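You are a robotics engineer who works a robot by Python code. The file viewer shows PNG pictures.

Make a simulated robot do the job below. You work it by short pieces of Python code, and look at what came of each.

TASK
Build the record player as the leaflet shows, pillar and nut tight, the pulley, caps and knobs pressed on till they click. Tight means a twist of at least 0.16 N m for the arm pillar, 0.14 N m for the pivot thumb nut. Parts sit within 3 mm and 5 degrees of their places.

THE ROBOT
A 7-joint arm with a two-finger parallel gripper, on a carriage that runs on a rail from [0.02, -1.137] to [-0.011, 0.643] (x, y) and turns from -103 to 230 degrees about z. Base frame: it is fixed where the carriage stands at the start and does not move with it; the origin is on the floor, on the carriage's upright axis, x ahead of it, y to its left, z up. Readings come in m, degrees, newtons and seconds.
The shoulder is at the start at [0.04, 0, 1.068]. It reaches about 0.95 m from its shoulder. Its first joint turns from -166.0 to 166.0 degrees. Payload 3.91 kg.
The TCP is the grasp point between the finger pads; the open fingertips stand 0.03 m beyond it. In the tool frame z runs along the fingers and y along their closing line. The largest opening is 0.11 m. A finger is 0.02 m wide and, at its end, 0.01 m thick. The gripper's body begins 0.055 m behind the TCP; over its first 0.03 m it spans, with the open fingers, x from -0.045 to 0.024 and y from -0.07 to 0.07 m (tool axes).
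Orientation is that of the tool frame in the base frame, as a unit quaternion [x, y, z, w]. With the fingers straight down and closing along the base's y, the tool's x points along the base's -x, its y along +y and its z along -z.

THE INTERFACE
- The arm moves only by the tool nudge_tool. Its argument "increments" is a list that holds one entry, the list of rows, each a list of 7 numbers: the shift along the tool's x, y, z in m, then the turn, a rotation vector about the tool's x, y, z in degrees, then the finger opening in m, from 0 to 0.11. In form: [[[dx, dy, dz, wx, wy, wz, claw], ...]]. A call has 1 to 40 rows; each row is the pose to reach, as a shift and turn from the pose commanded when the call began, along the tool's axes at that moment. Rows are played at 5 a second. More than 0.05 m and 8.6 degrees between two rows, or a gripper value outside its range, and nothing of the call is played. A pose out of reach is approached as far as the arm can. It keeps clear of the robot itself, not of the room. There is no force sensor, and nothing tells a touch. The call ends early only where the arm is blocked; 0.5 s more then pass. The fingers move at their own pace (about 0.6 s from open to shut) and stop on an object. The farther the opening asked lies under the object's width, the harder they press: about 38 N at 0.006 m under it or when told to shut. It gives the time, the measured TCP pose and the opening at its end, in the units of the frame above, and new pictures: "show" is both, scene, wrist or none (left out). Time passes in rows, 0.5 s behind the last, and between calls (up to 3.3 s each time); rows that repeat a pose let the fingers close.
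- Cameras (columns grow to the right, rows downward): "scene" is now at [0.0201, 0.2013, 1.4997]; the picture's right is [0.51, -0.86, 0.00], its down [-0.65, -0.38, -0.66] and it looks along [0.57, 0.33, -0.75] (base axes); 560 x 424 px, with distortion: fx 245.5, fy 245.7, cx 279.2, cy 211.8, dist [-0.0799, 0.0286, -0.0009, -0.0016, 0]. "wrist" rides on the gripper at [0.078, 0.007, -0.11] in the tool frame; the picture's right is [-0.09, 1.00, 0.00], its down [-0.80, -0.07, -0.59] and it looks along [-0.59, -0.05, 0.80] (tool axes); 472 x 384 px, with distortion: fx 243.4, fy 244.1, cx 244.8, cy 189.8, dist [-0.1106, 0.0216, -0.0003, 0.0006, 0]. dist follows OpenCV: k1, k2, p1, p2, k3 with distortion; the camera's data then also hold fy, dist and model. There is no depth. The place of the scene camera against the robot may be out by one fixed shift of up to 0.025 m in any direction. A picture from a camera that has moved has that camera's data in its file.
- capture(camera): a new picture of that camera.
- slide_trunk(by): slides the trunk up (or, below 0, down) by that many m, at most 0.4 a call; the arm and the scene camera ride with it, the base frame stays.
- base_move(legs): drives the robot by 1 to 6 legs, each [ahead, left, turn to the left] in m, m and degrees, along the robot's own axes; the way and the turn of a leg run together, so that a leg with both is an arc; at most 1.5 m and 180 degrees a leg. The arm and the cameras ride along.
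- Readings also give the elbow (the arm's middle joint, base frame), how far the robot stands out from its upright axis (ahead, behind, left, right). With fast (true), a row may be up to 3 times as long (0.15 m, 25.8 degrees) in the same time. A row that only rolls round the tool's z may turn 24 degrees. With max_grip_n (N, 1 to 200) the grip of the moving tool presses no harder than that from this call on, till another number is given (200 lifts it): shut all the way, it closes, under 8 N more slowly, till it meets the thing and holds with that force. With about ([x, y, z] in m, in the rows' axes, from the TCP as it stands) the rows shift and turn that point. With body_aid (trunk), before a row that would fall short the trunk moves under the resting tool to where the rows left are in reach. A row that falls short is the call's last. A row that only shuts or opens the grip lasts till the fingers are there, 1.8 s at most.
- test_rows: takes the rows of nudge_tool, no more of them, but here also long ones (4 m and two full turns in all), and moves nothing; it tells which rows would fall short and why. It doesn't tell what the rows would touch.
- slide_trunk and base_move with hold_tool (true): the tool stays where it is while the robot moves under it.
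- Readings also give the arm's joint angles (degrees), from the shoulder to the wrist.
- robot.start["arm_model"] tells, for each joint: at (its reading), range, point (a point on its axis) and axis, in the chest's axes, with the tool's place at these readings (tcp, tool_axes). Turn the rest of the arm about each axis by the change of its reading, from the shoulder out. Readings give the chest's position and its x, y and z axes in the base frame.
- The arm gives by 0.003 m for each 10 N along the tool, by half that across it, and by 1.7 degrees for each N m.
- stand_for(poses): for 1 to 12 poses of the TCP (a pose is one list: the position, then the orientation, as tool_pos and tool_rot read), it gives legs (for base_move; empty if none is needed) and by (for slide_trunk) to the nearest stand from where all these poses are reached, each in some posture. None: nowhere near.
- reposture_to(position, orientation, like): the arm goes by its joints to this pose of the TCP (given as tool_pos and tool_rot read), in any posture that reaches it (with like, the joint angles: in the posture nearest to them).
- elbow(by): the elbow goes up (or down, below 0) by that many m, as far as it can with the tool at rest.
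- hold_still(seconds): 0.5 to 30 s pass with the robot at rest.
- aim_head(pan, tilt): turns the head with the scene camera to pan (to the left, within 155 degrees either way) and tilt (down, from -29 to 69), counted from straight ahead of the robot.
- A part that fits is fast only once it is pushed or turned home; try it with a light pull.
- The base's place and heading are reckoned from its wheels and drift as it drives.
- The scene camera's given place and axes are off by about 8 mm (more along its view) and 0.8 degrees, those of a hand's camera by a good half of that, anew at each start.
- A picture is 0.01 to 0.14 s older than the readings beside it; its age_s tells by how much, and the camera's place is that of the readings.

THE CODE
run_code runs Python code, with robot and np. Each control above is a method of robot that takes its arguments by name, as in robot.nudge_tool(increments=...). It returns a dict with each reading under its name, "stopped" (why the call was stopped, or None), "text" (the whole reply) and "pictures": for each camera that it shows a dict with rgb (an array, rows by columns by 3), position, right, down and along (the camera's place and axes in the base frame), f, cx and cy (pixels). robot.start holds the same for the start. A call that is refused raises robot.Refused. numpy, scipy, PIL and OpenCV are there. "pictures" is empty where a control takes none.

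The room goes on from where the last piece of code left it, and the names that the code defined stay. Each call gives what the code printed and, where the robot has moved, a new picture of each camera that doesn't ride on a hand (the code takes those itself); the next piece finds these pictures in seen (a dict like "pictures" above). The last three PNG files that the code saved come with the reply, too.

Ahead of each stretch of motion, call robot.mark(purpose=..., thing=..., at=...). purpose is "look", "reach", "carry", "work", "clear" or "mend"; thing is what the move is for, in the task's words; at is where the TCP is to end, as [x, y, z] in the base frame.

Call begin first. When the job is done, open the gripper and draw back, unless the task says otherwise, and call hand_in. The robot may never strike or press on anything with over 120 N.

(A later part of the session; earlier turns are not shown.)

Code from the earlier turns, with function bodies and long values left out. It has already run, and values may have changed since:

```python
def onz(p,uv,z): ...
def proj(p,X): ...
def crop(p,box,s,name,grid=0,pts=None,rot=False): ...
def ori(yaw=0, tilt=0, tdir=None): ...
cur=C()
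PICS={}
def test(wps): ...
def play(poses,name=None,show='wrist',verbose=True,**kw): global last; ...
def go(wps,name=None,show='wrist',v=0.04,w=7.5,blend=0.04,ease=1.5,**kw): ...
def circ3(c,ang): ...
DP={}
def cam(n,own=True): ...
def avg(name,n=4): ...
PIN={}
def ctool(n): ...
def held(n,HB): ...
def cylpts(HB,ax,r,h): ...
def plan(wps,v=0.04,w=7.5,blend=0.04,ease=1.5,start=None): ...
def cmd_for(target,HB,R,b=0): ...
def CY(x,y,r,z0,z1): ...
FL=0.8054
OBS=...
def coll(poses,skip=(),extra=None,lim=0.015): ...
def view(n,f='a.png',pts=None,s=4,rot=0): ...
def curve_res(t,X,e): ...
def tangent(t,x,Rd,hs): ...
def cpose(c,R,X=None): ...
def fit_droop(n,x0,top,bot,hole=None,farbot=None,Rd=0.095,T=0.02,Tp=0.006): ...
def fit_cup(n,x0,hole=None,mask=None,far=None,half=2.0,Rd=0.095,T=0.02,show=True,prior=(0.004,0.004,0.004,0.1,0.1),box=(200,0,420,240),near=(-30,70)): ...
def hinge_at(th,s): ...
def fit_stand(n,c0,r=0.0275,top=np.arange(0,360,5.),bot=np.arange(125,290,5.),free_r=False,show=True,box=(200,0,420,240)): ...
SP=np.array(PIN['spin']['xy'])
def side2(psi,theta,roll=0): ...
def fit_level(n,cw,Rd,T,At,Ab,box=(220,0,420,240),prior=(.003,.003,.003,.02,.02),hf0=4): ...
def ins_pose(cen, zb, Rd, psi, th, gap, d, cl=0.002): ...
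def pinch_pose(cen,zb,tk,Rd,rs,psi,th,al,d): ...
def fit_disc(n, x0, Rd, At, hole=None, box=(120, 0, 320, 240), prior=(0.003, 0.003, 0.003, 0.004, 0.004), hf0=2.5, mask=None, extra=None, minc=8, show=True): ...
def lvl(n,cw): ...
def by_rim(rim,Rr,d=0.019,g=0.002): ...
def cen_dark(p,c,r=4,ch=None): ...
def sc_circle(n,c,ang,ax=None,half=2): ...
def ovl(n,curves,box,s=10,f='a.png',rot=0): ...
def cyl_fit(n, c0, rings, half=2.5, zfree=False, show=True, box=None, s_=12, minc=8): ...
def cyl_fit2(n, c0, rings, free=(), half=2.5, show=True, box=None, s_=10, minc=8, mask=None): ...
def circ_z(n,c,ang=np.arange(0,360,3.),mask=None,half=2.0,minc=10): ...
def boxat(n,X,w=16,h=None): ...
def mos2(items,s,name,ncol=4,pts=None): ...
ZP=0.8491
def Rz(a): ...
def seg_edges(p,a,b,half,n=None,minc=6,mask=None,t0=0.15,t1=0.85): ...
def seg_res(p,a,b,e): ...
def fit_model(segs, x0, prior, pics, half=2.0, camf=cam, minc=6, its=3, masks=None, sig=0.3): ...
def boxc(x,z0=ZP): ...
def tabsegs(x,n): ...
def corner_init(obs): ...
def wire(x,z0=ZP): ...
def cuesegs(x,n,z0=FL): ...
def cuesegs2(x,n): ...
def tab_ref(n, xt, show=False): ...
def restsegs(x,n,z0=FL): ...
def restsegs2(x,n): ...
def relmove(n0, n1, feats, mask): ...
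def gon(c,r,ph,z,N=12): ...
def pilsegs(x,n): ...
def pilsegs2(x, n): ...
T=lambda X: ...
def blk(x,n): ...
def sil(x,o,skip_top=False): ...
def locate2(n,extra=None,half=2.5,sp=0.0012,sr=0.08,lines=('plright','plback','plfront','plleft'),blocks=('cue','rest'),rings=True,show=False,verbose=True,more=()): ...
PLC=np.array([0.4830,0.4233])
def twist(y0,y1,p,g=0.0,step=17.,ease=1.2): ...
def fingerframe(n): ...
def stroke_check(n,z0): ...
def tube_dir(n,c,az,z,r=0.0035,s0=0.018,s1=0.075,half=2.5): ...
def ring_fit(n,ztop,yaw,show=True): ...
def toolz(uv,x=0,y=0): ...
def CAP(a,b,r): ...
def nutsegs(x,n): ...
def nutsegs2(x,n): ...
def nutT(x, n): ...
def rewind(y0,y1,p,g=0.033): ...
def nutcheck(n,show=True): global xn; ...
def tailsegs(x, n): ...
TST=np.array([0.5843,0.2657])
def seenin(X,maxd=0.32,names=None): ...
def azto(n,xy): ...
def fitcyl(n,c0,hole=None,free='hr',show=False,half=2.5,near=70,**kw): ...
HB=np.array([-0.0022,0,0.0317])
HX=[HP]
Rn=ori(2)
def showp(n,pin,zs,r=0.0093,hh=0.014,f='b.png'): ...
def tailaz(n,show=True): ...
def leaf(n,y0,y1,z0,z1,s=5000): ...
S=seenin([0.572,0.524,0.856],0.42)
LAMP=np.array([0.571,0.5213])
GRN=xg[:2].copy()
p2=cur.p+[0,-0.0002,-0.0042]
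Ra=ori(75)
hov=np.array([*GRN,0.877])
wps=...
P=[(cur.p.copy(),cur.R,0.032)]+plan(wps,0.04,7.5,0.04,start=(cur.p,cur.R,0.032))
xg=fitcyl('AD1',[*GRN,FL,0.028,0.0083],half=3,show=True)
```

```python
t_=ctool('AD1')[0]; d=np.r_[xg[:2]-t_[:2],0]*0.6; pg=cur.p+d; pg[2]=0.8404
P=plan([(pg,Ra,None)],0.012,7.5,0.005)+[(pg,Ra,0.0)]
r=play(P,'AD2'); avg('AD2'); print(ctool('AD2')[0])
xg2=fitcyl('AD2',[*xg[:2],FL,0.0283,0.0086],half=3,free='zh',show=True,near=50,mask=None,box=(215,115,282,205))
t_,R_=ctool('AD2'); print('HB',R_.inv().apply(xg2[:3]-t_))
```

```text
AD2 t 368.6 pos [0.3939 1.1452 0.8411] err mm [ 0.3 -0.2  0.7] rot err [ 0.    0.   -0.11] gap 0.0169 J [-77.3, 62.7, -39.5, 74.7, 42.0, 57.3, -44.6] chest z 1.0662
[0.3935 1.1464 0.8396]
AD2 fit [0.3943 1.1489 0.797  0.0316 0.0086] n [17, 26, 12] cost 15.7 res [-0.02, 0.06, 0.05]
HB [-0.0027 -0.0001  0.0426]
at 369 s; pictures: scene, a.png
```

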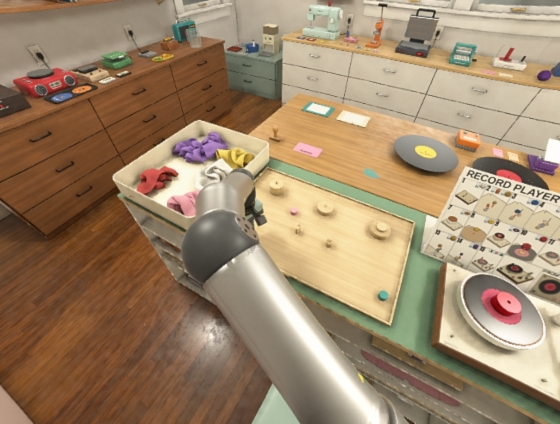

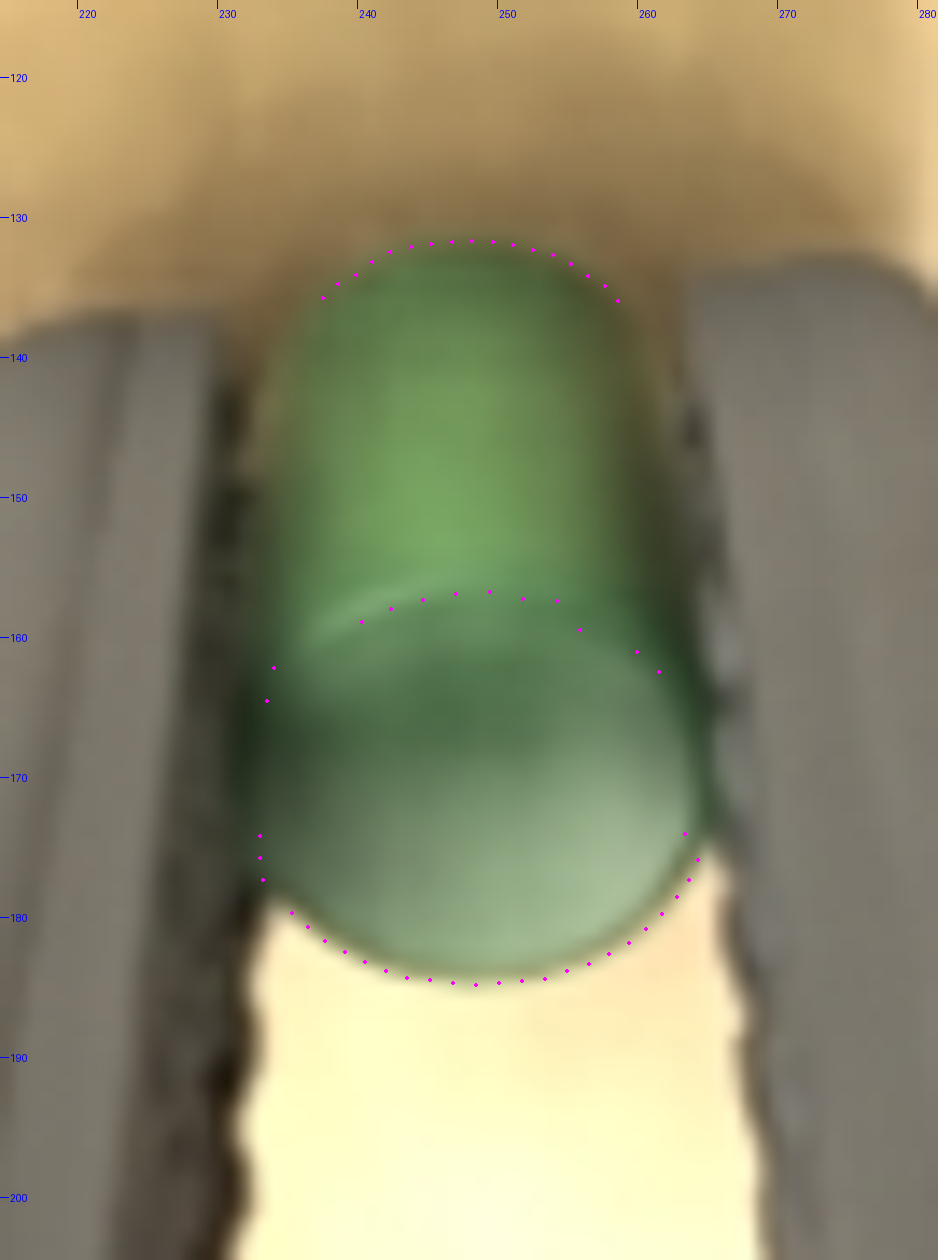

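```python
az=azto('AD2',GRN)
xg2=cyl_fit2('AD2',[*xg[:2],FL,0.0283,0.0085],[(0,1,az+np.arange(-50,51,6.)),(1,1,az+180+np.arange(-55,56,6.))],free='h',half=3,box=(215,115,282,205))
t_,R_=ctool('AD2'); print('HB',R_.inv().apply(xg2[:3]-t_), 'reading z',PICS['AD2']['tp'][2], 'cmd',cur.p[2])
HB=R_.inv().apply(xg2[:3]-t_)
HP=cylpts(HB,np.array([0,0,-1.]),0.0087,0.029); HX=[HP]; OBS.pop('green'); OBS.pop('red',None)
Rn=ori(48); hov=cmd_for([*LAMP,0.880],HB,Rn)
wps=[(cur.p+[0,0,0.05],cur.R,None),(np.array([0.42,1.07,0.945]),ori(72),None),(np.array([0.555,0.58,0.965]),ori(51),None),(hov+[0,0,0.02],Rn,None),(hov,Rn,None)]
P=plan(wps,0.04,7.5,0.04); print(len(P)); print(coll(P[1:]+[(cmd_for([*LAMP,ZP],HB,Rn),Rn,0.03)],extra=HP,lim=0.035)); print(test(wps+[(cmd_for([*LAMP,ZP-0.005],HB,Rn),Rn,None)]))
```

```text
AD2 fit [0.3932 1.1454 0.8054 0.0283 0.0085] n [17, 19] cost 2.2 res [-0.01, 0.0]
HB [0.0009 0.0001 0.0342] reading z 0.8411 cmd 0.8404
20
{'held-plinth': 0.0, 'fing-plinth': 5.2, 'held-lamp': 5.7, 'fing-lamp': 11.9, 'fing-platter': 27.7, 'fing-plat2': 27.7, 'held-platter': 28.1, 'held-plat2': 28.1}
every row is in reach
None
at 369 s; pictures: scene, a.png
```

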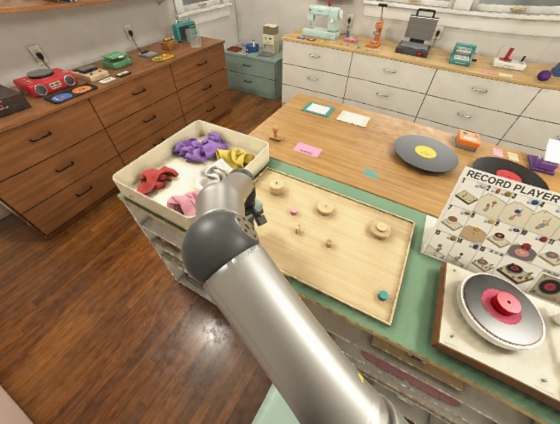

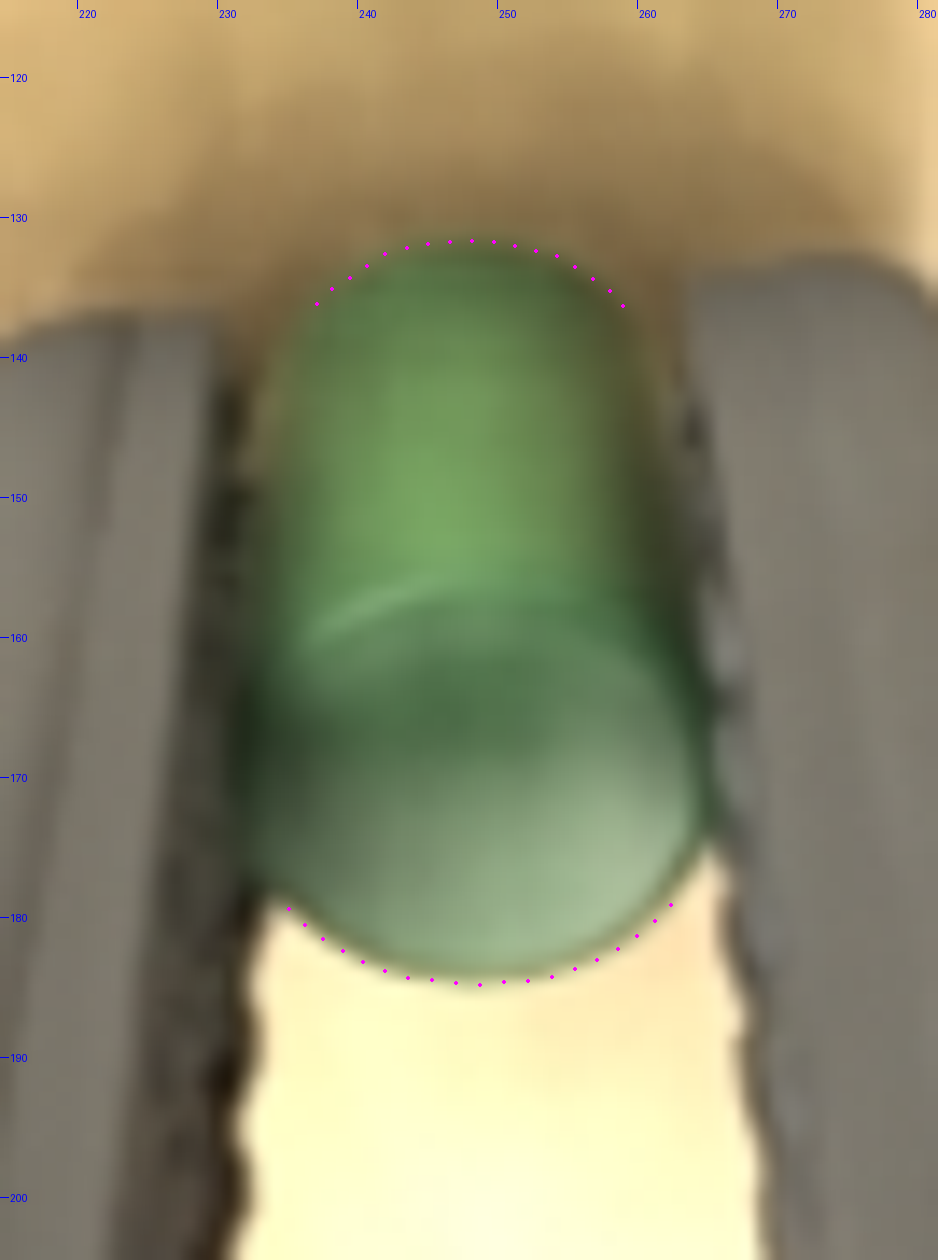

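```python
hov=cmd_for([*LAMP,0.885],HB,Rn)
wps[-2:]=[(hov+[0,0,0.02],Rn,None),(hov,Rn,None)]; P=plan(wps,0.04,7.5,0.04)
robot.mark(purpose='carry',thing='green lamp cap',at=list(cmd_for([*LAMP,ZP],HB,Rn)))
r=play(P,'AD3'); avg('AD3'); O=locate2('AD3',HX,show=True)
print('held',held('AD3',HB),'LAMP',LAMP)
p=cam('AD3'); crop(p,(220,100,275,160),16,'b.png',grid=5,pts=np.vstack([proj(p,circ3([*LAMP,z,0.003],np.arange(0,360,30))) for z in(ZP,0.860)]+[proj(p,circ3([*held('AD3',HB)+[0,0,z],0.0085],np.arange(0,360,15))) for z in(0,)]))
```

```text
AD3 t 373.2 pos [0.5697 0.5204 0.9199] err mm [-2.  -1.5  0.7] rot err [-0.05  0.1   0.26] gap 0.0169 J [-22.9, 49.2, -50.0, 95.4, 43.7, 57.1, -91.1] chest z 1.0666
locate AD3 [-0.3   0.87  0.07] [ 0.  0. -0.] sd [0.49 0.51 1.15] {'plback': 0.0, 'plleft': -0.0} track [-1.56 -1.26 -0.96]
held [0.5693 0.5201 0.884 ] LAMP [0.571  0.5213]
at 373 s; pictures: scene, a.png, b.png
```

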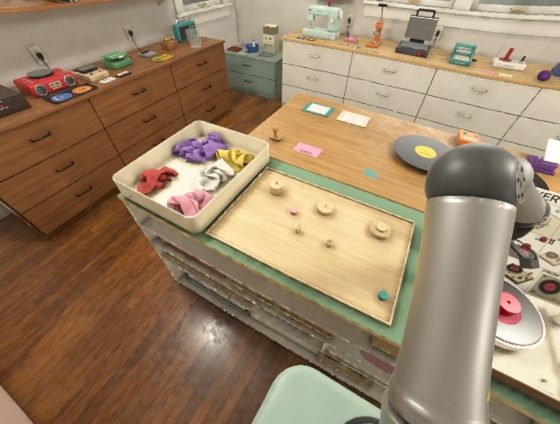

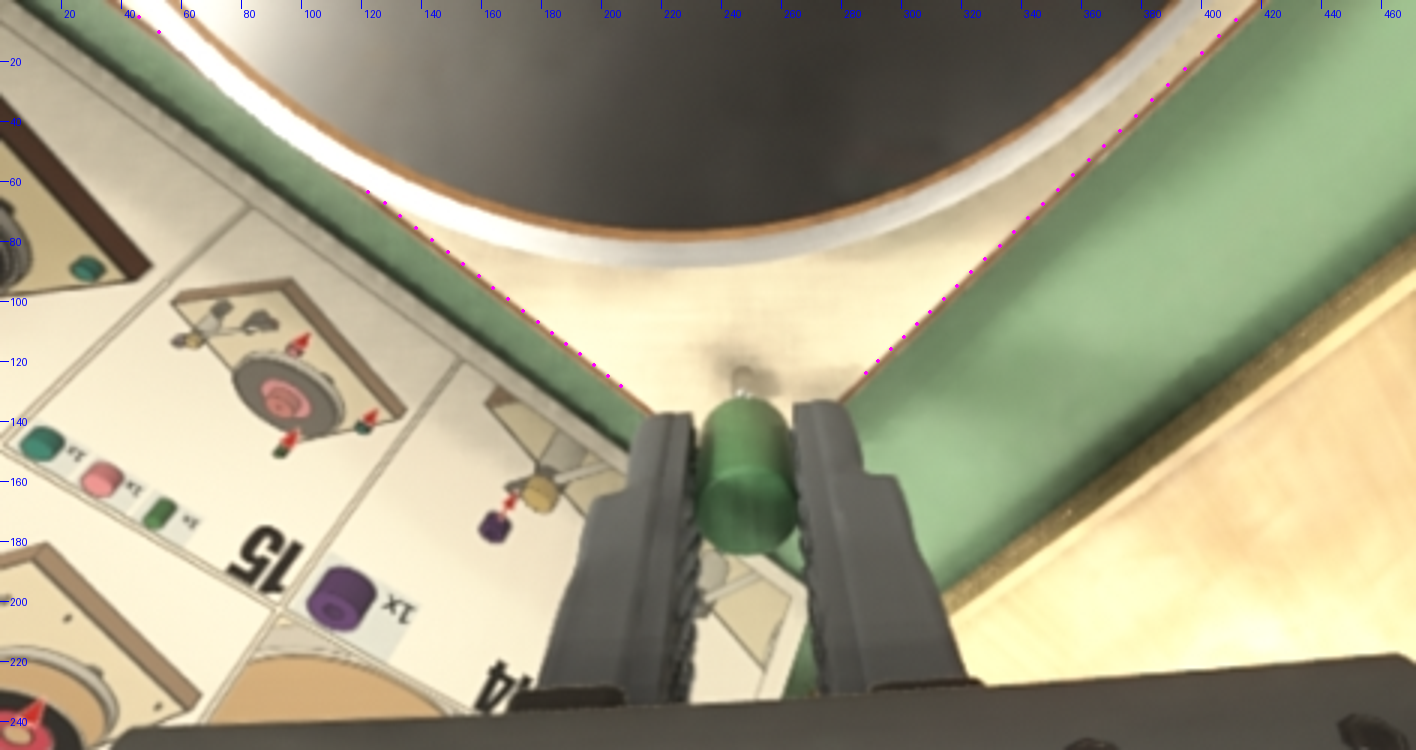

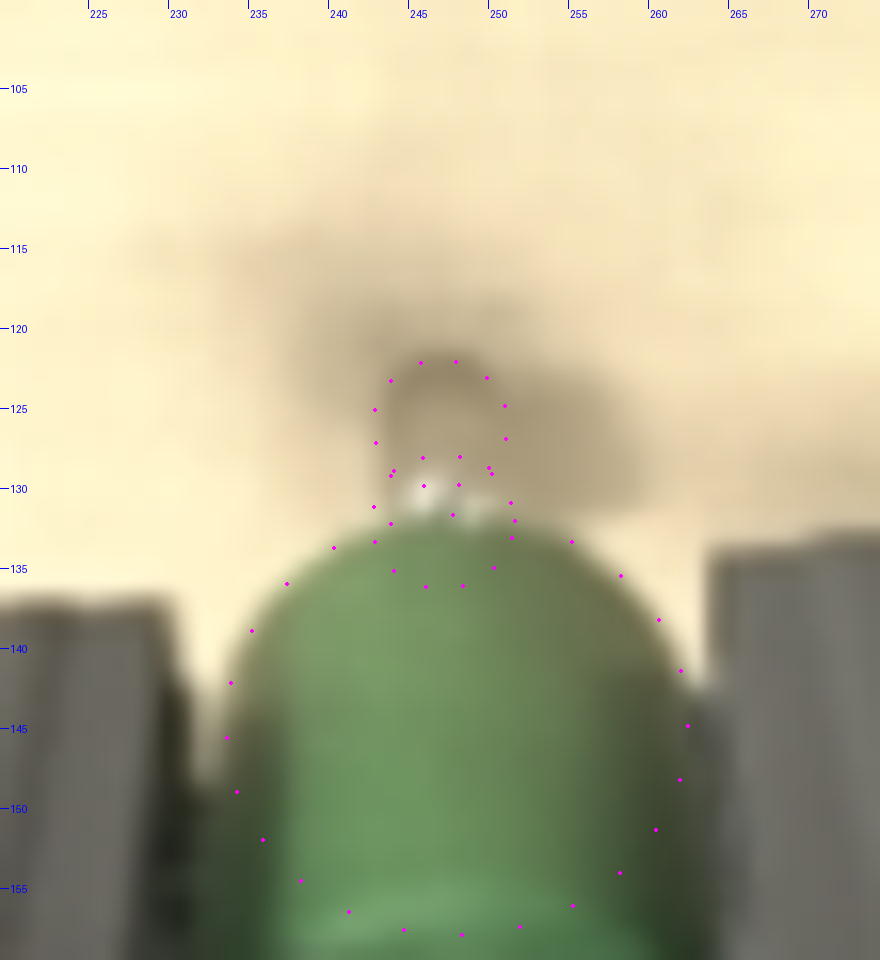

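```python
def loc3(n,extra,**kw):
    o=np.array(cam(n)['position']); t=PICS[n]['tp']; az=np.degrees(np.arctan2(t[1]-SP[1],t[0]-SP[0]))
    more=[('ptop',[*PLC,0.8913,0.095],az+np.arange(-70,71,2.))] if np.linalg.norm(o[:2]-SP)<0.09 else []
    return locate2(n,extra,more=more,**kw)
O=loc3('AD3',HX,show=False); h=held('AD3',HB); print(h)
LAMP=np.array([0.5708,0.5211])
d=np.r_[LAMP-h[:2],0]*0.75
p2=cur.p+d+[0,0,0.8665-h[2]]
r=go([(p2,Rn,None)],'AD4',v=0.007,blend=0.002); avg('AD4'); O=loc3('AD4',HX,show=True)
print('held',held('AD4',HB),'LAMP',LAMP)
def showq(n,pin,r,f='b.png',box=(220,100,275,160)):
    p=cam(n); crop(p,box,14,f,grid=5,pts=np.vstack([proj(p,circ3([*pin,z,0.003],np.arange(0,360,30))) for z in(ZP,)]+[proj(p,circ3([*held(n,HB),r],np.arange(0,360,15)))]))
showq('AD4',LAMP,0.0085)
```

```text
locate AD3 [-1.06  0.85  0.61] [ 0.01 -0.45 -0.03] sd [0.31 0.28 0.5 ] {'plback': 0.1, 'plleft': 0.0, 'ptop': -0.0} track [-2.4  -1.27 -0.5 ]
[0.5688 0.5201 0.8845]
AD4 t 374.5 pos [0.5728 0.5233 0.901 ] err mm [-0.4  0.6 -0.2] rot err [-0.05  0.1   0.26] gap 0.0169 J [-22.0, 50.8, -48.4, 95.2, 44.7, 55.4, -91.4] chest z 1.0666
locate AD4 [-0.52 -0.23  0.8 ] [ 0.04 -0.52 -0.02] sd [0.27 0.25 0.42] {'plback': 0.0, 'plleft': -0.0, 'ptop': -0.1} track [-1.31 -0.76 -0.9 ]
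held [0.5714 0.5213 0.8661] LAMP [0.5708 0.5211]
at 375 s; pictures: scene, a.png, b.png
```

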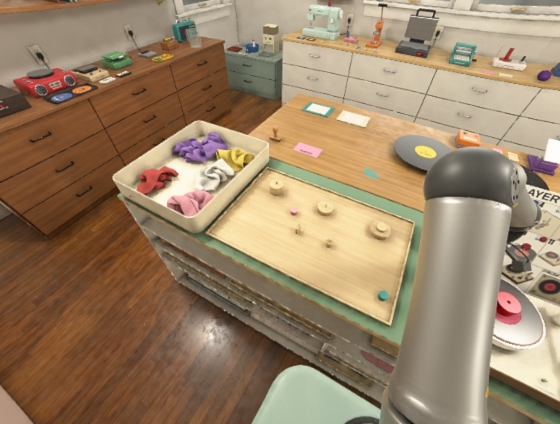

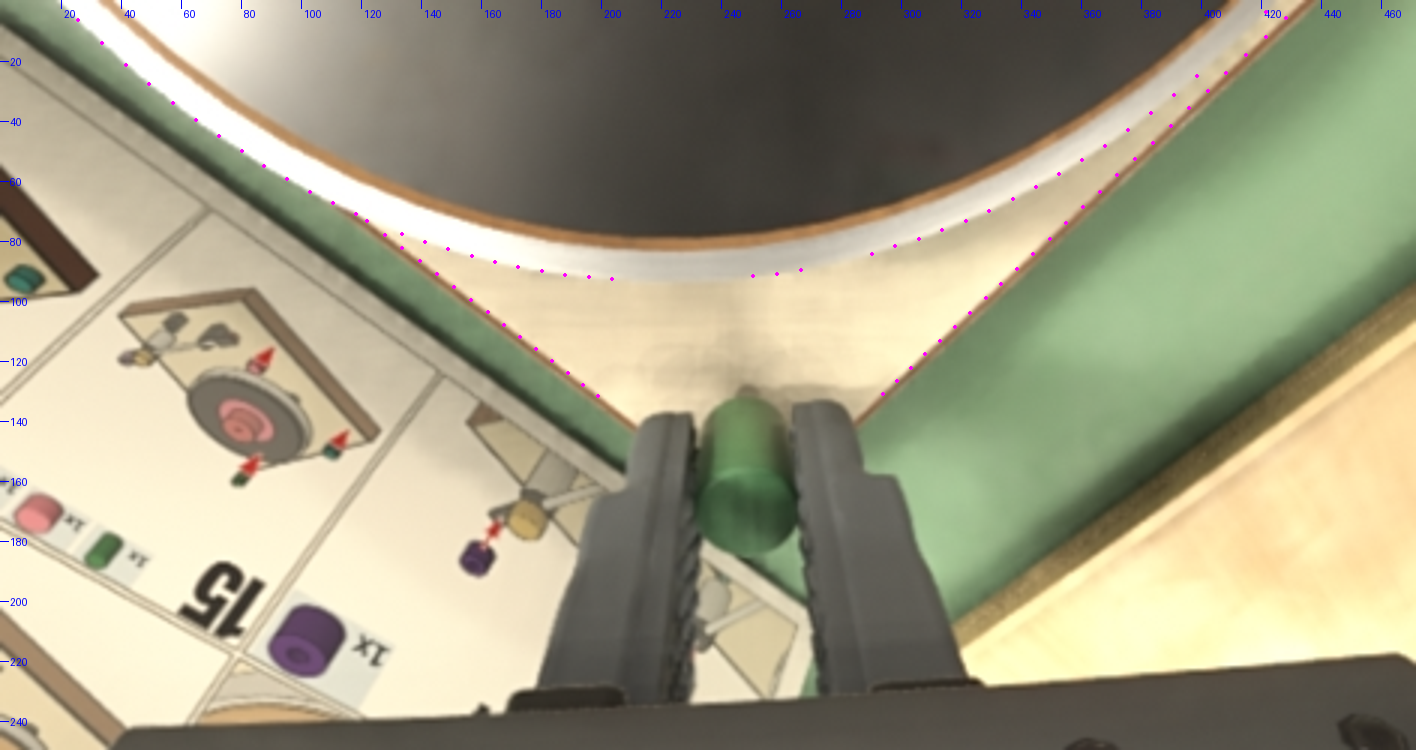

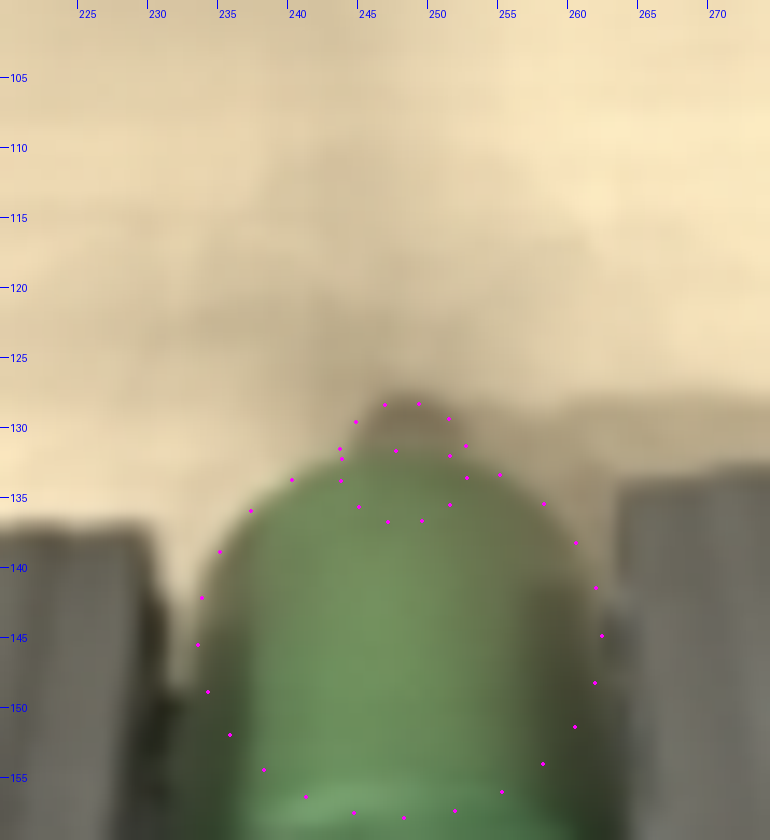

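```python
LAMP=np.array([0.5704,0.5211]); h=held('AD4',HB)
p1=cur.p+[-0.0006,-0.0001,-0.002]; p2=cur.p+[-0.0006,-0.0001,0.8545-h[2]]
r=go([(p1,Rn,None),(p2,Rn,None)],'AD5',v=0.004,blend=0.001); avg('AD5'); O=loc3('AD5',HX)
print('held',held('AD5',HB),'LAMP',LAMP); showq('AD5',LAMP,0.0085,box=(220,110,275,195))
```

```text
AD5 t 375.8 pos [0.5722 0.5207 0.8892] err mm [-0.4 -1.9 -0.4] rot err [-0.04  0.36  0.26] gap 0.0169 J [-21.5, 51.7, -47.4, 95.4, 45.2, 54.4, -91.7] chest z 1.0666
locate AD5 [ 0.15  0.23 -1.21] [ 0.02 -0.49 -0.03] sd [0.25 0.25 0.39] {'plback': 0.1, 'plleft': -0.0, 'ptop': -0.0} track [-1.71 -1.06 -1.14]
held [0.5703 0.5209 0.8543] LAMP [0.5704 0.5211]
at 376 s; pictures: scene, b.png
```

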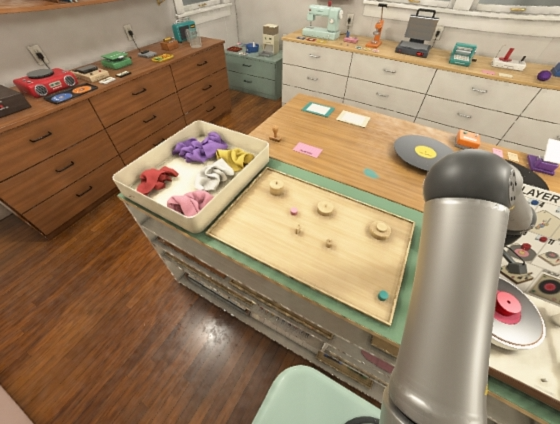

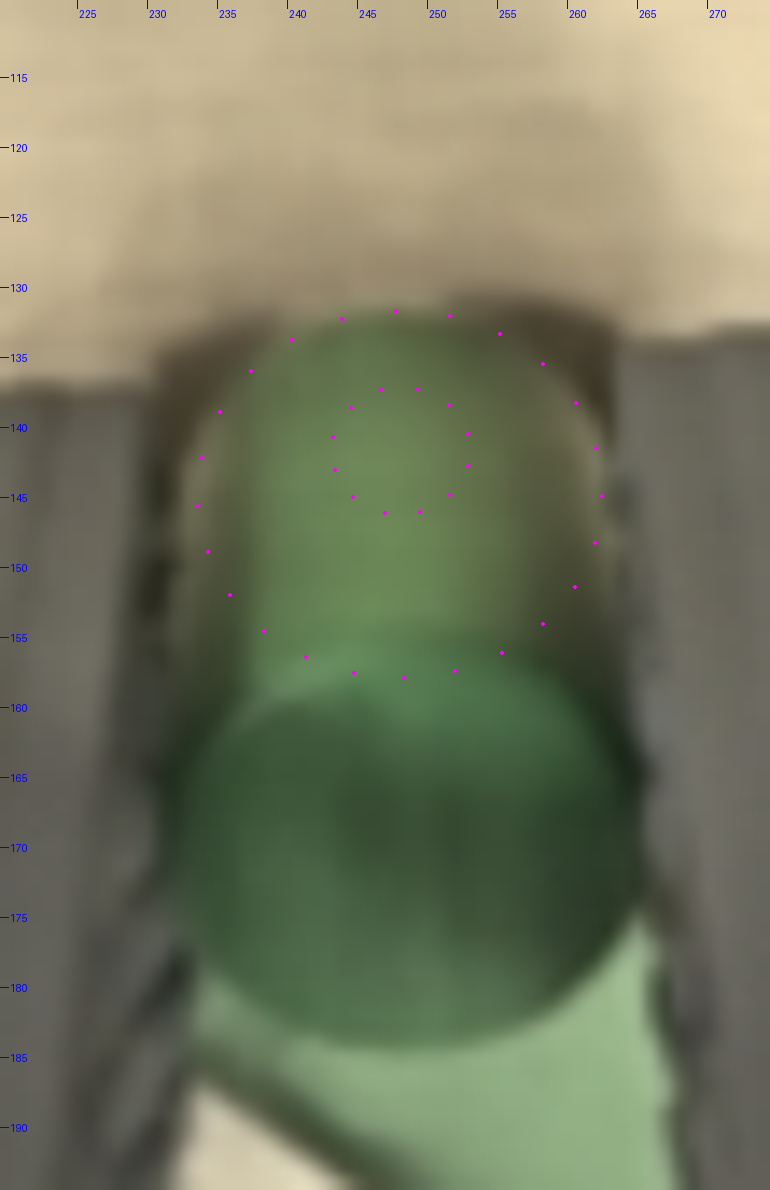

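```python
robot.mark(purpose='work',thing='green lamp cap',at=list(cmd_for([*LAMP,ZP],HB,Rn)))
r=go([(cur.p+[0,0,-0.0095],Rn,None)],'AD6',v=0.003,blend=0.001); avg('AD6'); O=loc3('AD6',HX)
print('held',held('AD6',HB),'LAMP',LAMP); mos2([(n,(220,110,275,195)) for n in('AD5','AD6')],9,'b.png',ncol=2)
```

```text
AD6 t 377.0 pos [0.572  0.5209 0.8842] err mm [-0.6 -1.7  4.1] rot err [0.01 0.26 0.16] gap 0.0169 J [-21.2, 52.1, -47.0, 95.4, 45.4, 53.8, -91.8] chest z 1.0688
locate AD6 [-0.22 -0.16  0.23] [ 0.29 -0.04 -0.05] sd [0.3  0.27 0.37] {'plback': 0.2, 'plleft': 0.0, 'ptop': 0.0} track [-1.64 -1.52  3.38]
held [0.5701 0.5206 0.8493] LAMP [0.5704 0.5211]
at 377 s; pictures: scene, b.png
```

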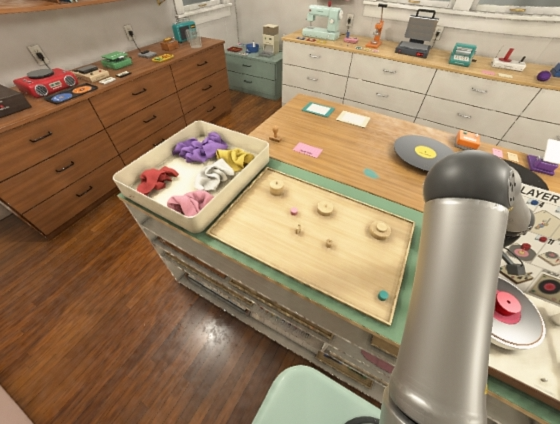

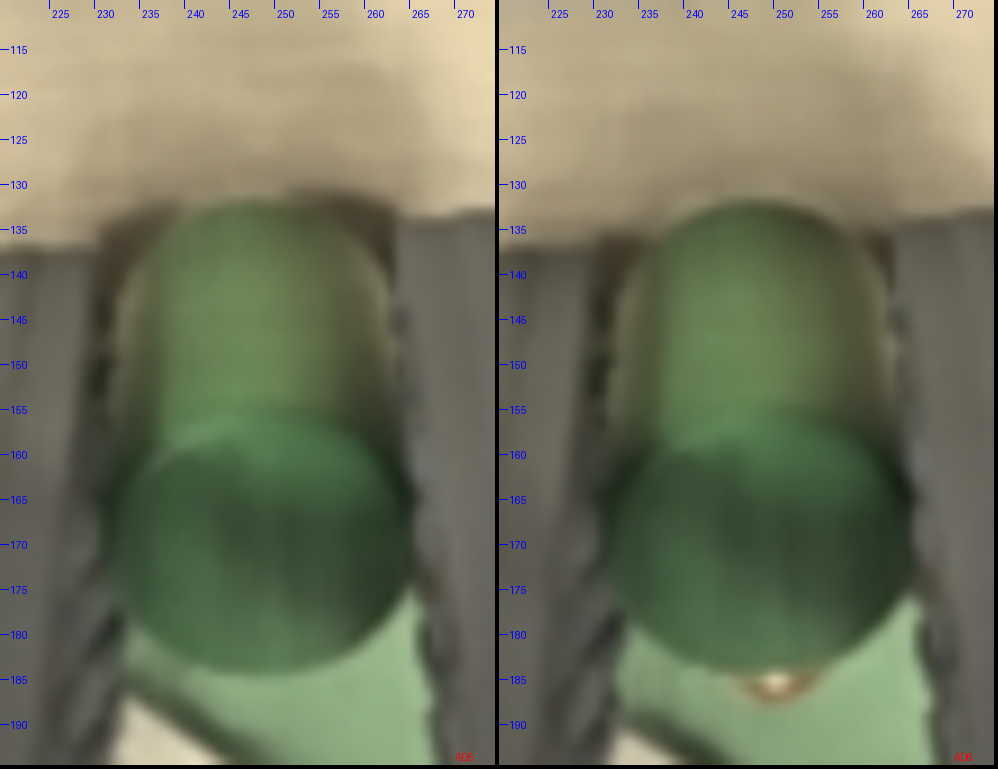

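```python
r=go([(cur.p+[0,0,0.0066],Rn,None)],'AD7',v=0.004,blend=0.001); avg('AD7'); O=loc3('AD7',HX)
print('held',held('AD7',HB),'LAMP',LAMP); mos2([(n,(220,110,275,195)) for n in('AD6','AD7')],9,'b.png',ncol=2)
```

```text
AD7 t 377.9 pos [0.572  0.521  0.8842] err mm [-0.6 -1.6 -2.5] rot err [-0.04  0.36  0.26] gap 0.0169 J [-21.2, 51.9, -47.0, 95.5, 45.2, 53.8, -91.7] chest z 1.0679
locate AD7 [ 0.12 -0.3   0.02] [ 0.28 -0.23 -0.04] sd [0.27 0.24 0.35] {'plback': 0.1, 'plleft': -0.0, 'ptop': -0.0} track [-1.79 -1.29 -3.16]
held [0.57   0.5207 0.8493] LAMP [0.5704 0.5211]
at 378 s; pictures: scene, b.png
```

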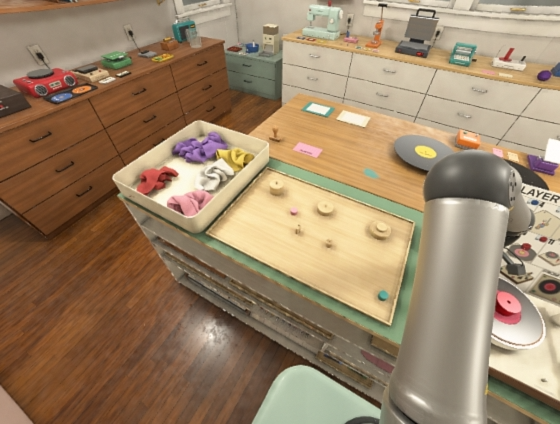

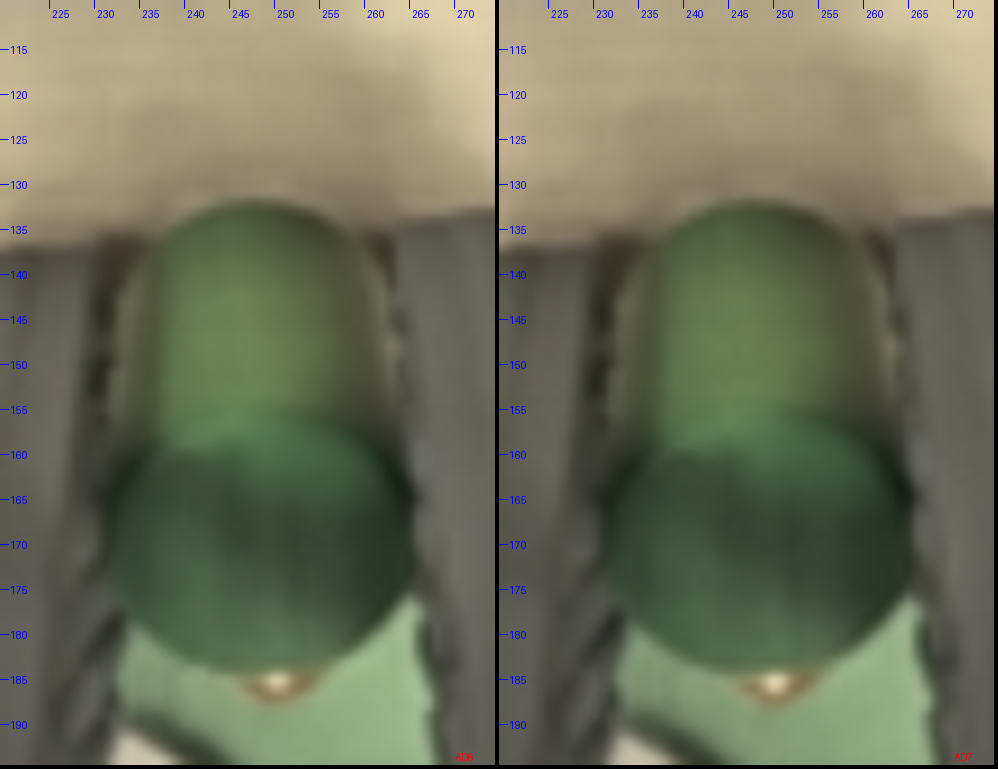

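```python
PNK=np.array([0.5625,1.0578]); TEA=np.array([0.4072,0.6852]); VOL=PIN['vol']['xy']; SPD=PIN['spd']['xy']
S=seenin([*PNK,0.815],0.3); S2=seenin([*TEA,0.815],0.3); print(S,S2)
it=[(n,boxat(n,[*PNK,0.815],26)) for d,n in S[:4]]+[(n,boxat(n,[*TEA,0.815],26)) for d,n in S2[:4]]
mos2(it,6,'b.png',ncol=4)
for d,n in S[:3]: fitcyl(n,[*PNK,FL,0.017,0.0128],half=3)
for d,n in S2[:3]: fitcyl(n,[*TEA,FL,0.017,0.0128],half=3)
OBS['gcap']=CY(*LAMP,0.0087,ZP,0.878)
Ra=ori(50); hov=np.array([*PNK,0.866])
wps=[(cur.p+[0,0,0.06],cur.R,None),(np.array([0.568,0.62,0.96]),ori(48),0.040),(np.array([0.563,0.99,0.935]),ori(50),None),(hov+[0,0,0.025],Ra,None),(hov,Ra,None)]
P=[(cur.p.copy(),cur.R,0.040)]+plan(wps,0.04,7.5,0.04,start=(cur.p,cur.R,0.040)); print(len(P)); print(coll(P+[(np.array([*PNK,0.8374]),Ra,0.040)],skip=('rest',),lim=0.03)); print(test(wps))
```

```text
[(0.149, 'C4'), (0.15, 'C5'), (0.158, 'S2'), (0.161, 'C3'), (0.191, 'C2'), (0.193, 'C6'), (0.234, 'C1')] [(0.144, 'B1'), (0.184, 'B3'), (0.184, 'G2'), (0.185, 'G3'), (0.201, 'B2'), (0.229, 'G1')]
C4 fit [0.5627 1.0573 0.8054 0.018  0.0128] n [2, 8, 12] cost 5.3 res [-0.0, -0.02, -0.11]
C5 fit [0.5623 1.0578 0.8054 0.0175 0.0128] n [1, 8, 12] cost 3.2 res [-0.0, 0.0, -0.05]
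S2 fit [0.5601 1.0579 0.8054 0.0175 0.0125] n [17, 20, 16] cost 10.7 res [-0.06, 0.06, 0.05]
B1 fit [0.4071 0.6851 0.8054 0.0175 0.0125] n [24, 27, 16] cost 12.1 res [-0.08, -0.0, 0.01]
B3 fit [0.4068 0.685  0.8054 0.0173 0.0126] n [24, 27, 15] cost 10.8 res [-0.05, 0.01, -0.08]
G2 fit [0.4066 0.6859 0.8054 0.0188 0.0121] n [24, 11, 15] cost 14.0 res [-0.19, 0.02, 0.03]
19
{'fing-floor': 3.0, 'fing-pink': 7.0, 'fing-table': 7.4, 'fing-plinth': 8.6, 'fing-gcap': 10.8, 'fing-lamp': 16.8}
every row is in reach
None
at 378 s; pictures: scene, b.png
```

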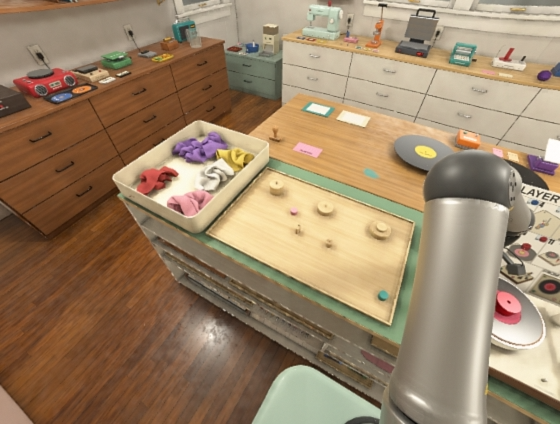

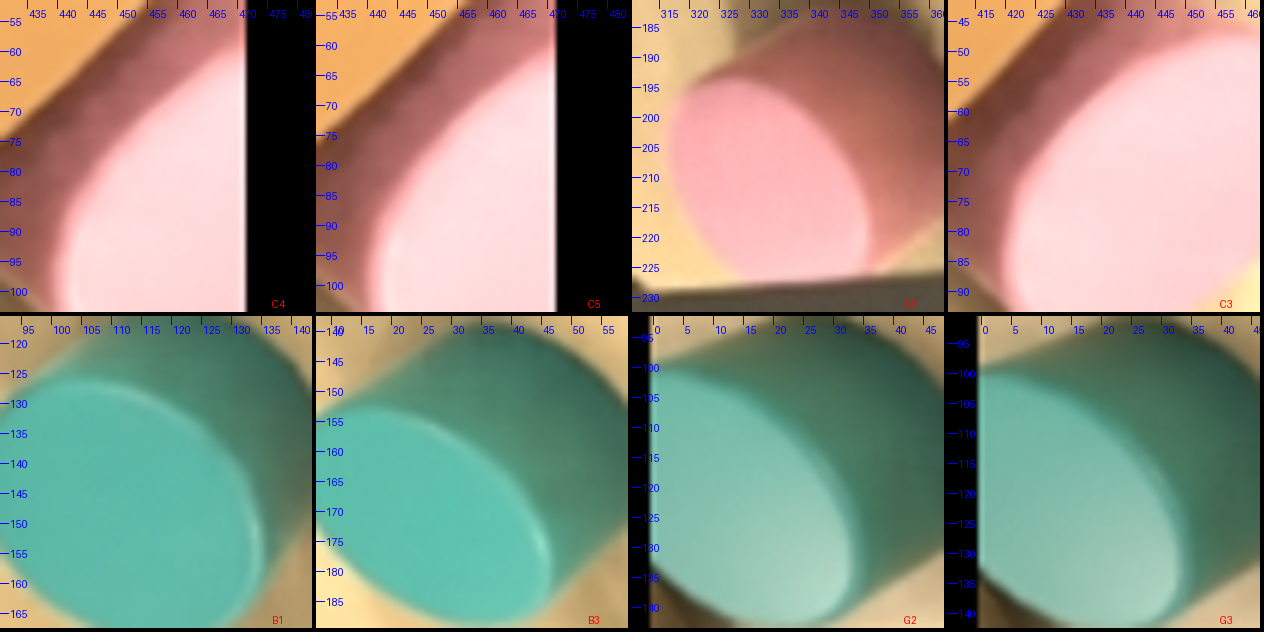

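```python
robot.mark(purpose='clear',thing='green lamp cap',at=list(cur.p+[0,0,0.06]))
robot.mark(purpose='reach',thing='pink volume knob',at=[*PNK,0.8374])
r=play(P,'AE1'); avg('AE1')
xk=fitcyl('AE1',[*PNK,FL,0.0174,0.0126],half=3,show=True); print(ctool('AE1')[0])
view('AE1','b.png',s=3)
```

```text
AE1 t 382.6 pos [0.5612 1.0579 0.8653] err mm [-1.3  0.1 -0.7] rot err [-0.1  -0.05  0.05] gap 0.0399 J [-58.6, 68.9, -44.7, 57.7, 45.0, 68.3, -31.5] chest z 1.0676
AE1 fit [0.5623 1.0586 0.8054 0.018  0.0126] n [20, 27, 16] cost 18.0 res [-0.02, 0.0, 0.02]
[0.561  1.0592 0.8652]
at 383 s; pictures: scene, a.png, b.png
```

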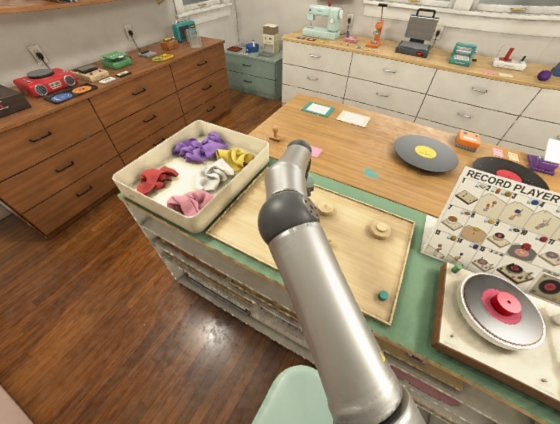

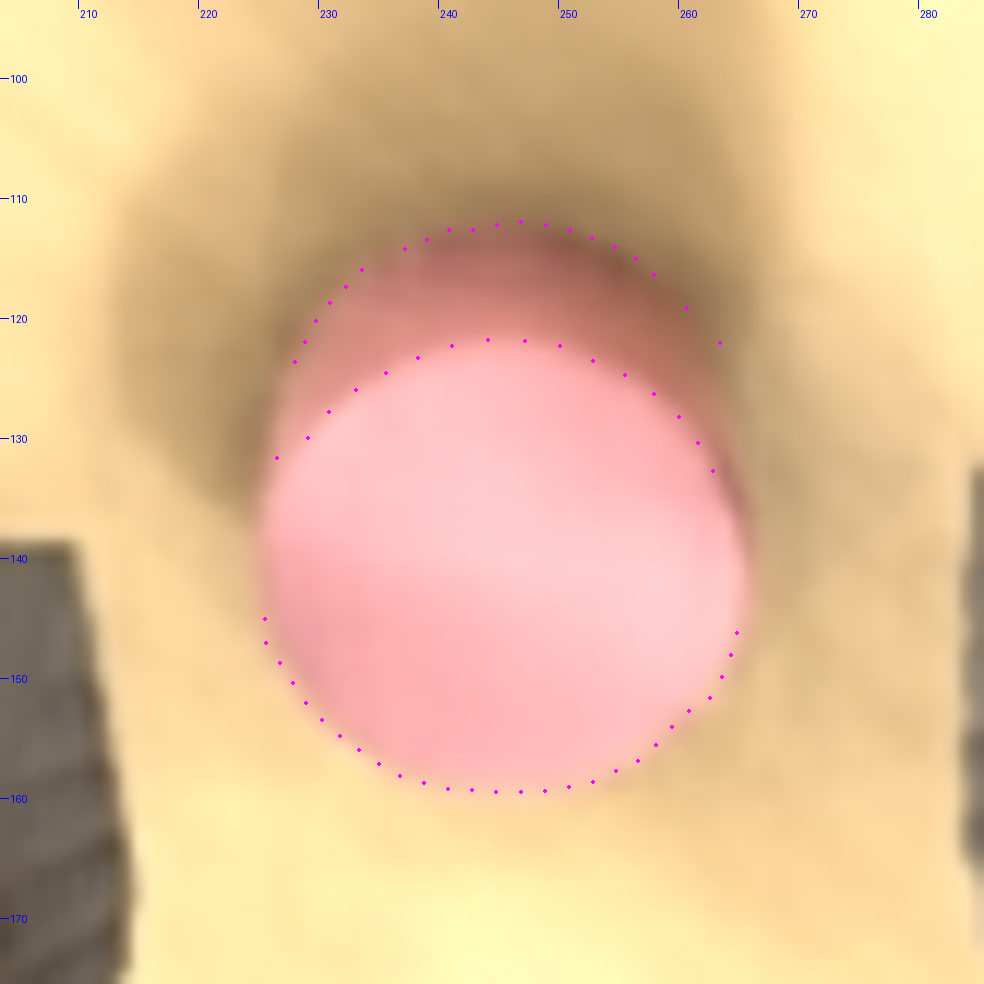

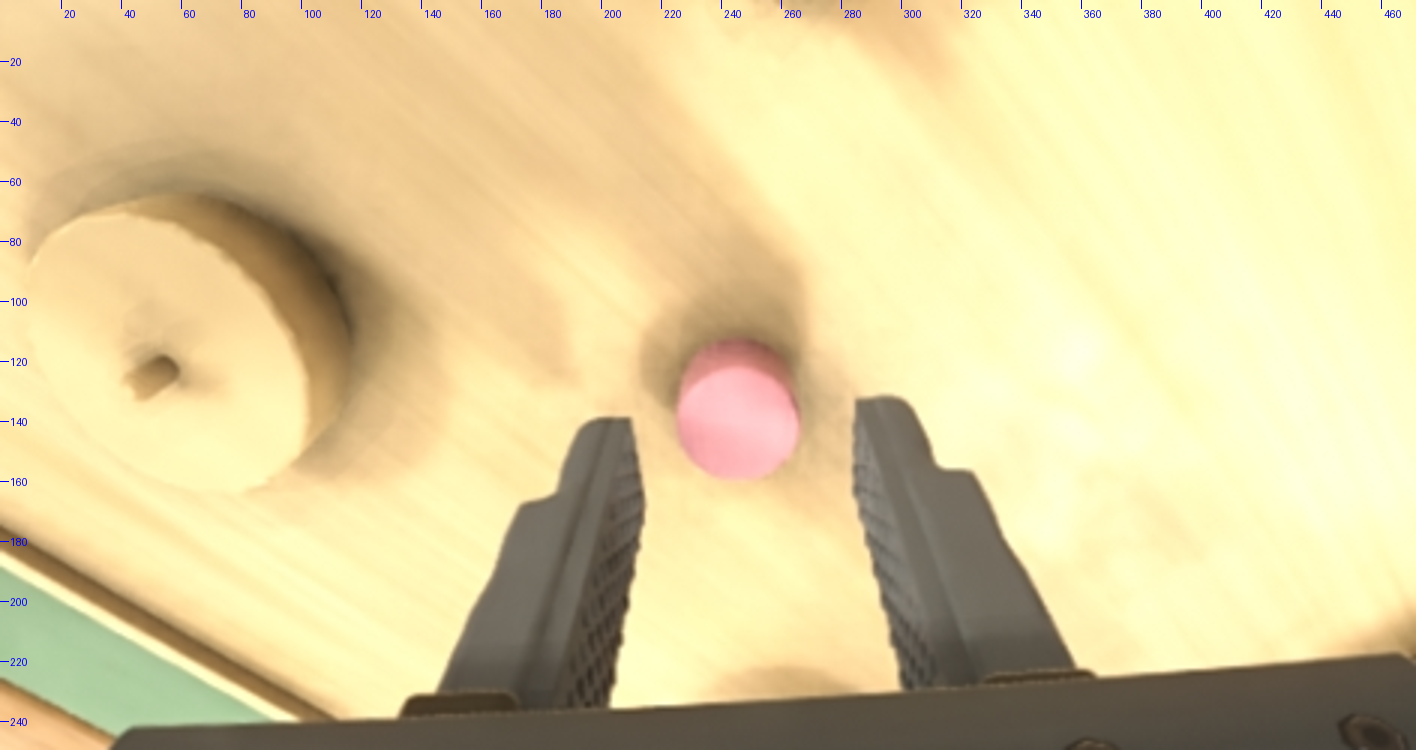

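```python
t_=ctool('AE1')[0]; d=np.r_[xk[:2]-t_[:2],0]*0.6; pg=cur.p+d; pg[2]=0.8392
P=plan([(pg,Ra,None)],0.012,7.5,0.005)+[(pg,Ra,0.0)]
r=play(P,'AE2'); avg('AE2'); print(ctool('AE2')[0])
az=azto('AE2',PNK)
xk2=cyl_fit2('AE2',[*xk[:2],FL,0.0177,0.0126],[(0,1,az+np.arange(-50,51,5.)),(1,1,az+180+np.arange(-55,56,5.)),(1,1,az+np.arange(-45,46,6.))],free='h',half=3,box=(210,115,287,200))
t_,R_=ctool('AE2'); HB=R_.inv().apply(xk2[:3]-t_); print('HB',HB, 'reading z',PICS['AE2']['tp'][2], 'cmd',cur.p[2])
HP=cylpts(HB,np.array([0,0,-1.]),0.0128,0.018); HX=[HP]; OBS.pop('pink')
Rn=ori(10); hov=cmd_for([*VOL,0.885],HB,Rn)
wps=[(cur.p+[0,0,0.05],cur.R,None),(np.array([0.545,0.98,0.945]),ori(46),None),(np.array([0.385,0.39,0.985]),ori(13),None),(hov+[0,0,0.03],Rn,None),(hov,Rn,None)]
P=plan(wps,0.04,7.5,0.04); print(len(P)); print(coll(P[1:]+[(cmd_for([*VOL,ZP],HB,Rn),Rn,0.04)],extra=HP,lim=0.035,skip=('rest',))); print(test(wps+[(cmd_for([*VOL,ZP-0.005],HB,Rn),Rn,None)]))
```

```text
AE2 t 384.2 pos [0.5615 1.0582 0.8387] err mm [-1.8  0.8 -0.5] rot err [-0.1  -0.05  0.05] gap 0.0248 J [-58.6, 71.7, -45.2, 57.3, 47.1, 66.8, -32.2] chest z 1.0681
[0.5632 1.0585 0.838 ]
AE2 fit [0.5631 1.0583 0.8054 0.0176 0.0126] n [12, 23, 16] cost 9.7 res [0.06, -0.04, -0.04]
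HB [ 0.0002 -0.      0.0326] reading z 0.8387 cmd 0.8392
24
{'held-plinth': 0.0, 'fing-plinth': 3.6, 'held-vol': 9.8, 'fing-head': 12.3, 'fing-vol': 16.9, 'fing-tube': 24.3, 'body-head': 25.8, 'body-tube': 31.2, 'fing-platter': 31.8, 'fing-plat2': 31.8}
every row is in reach
None
at 384 s; pictures: scene, a.png
```

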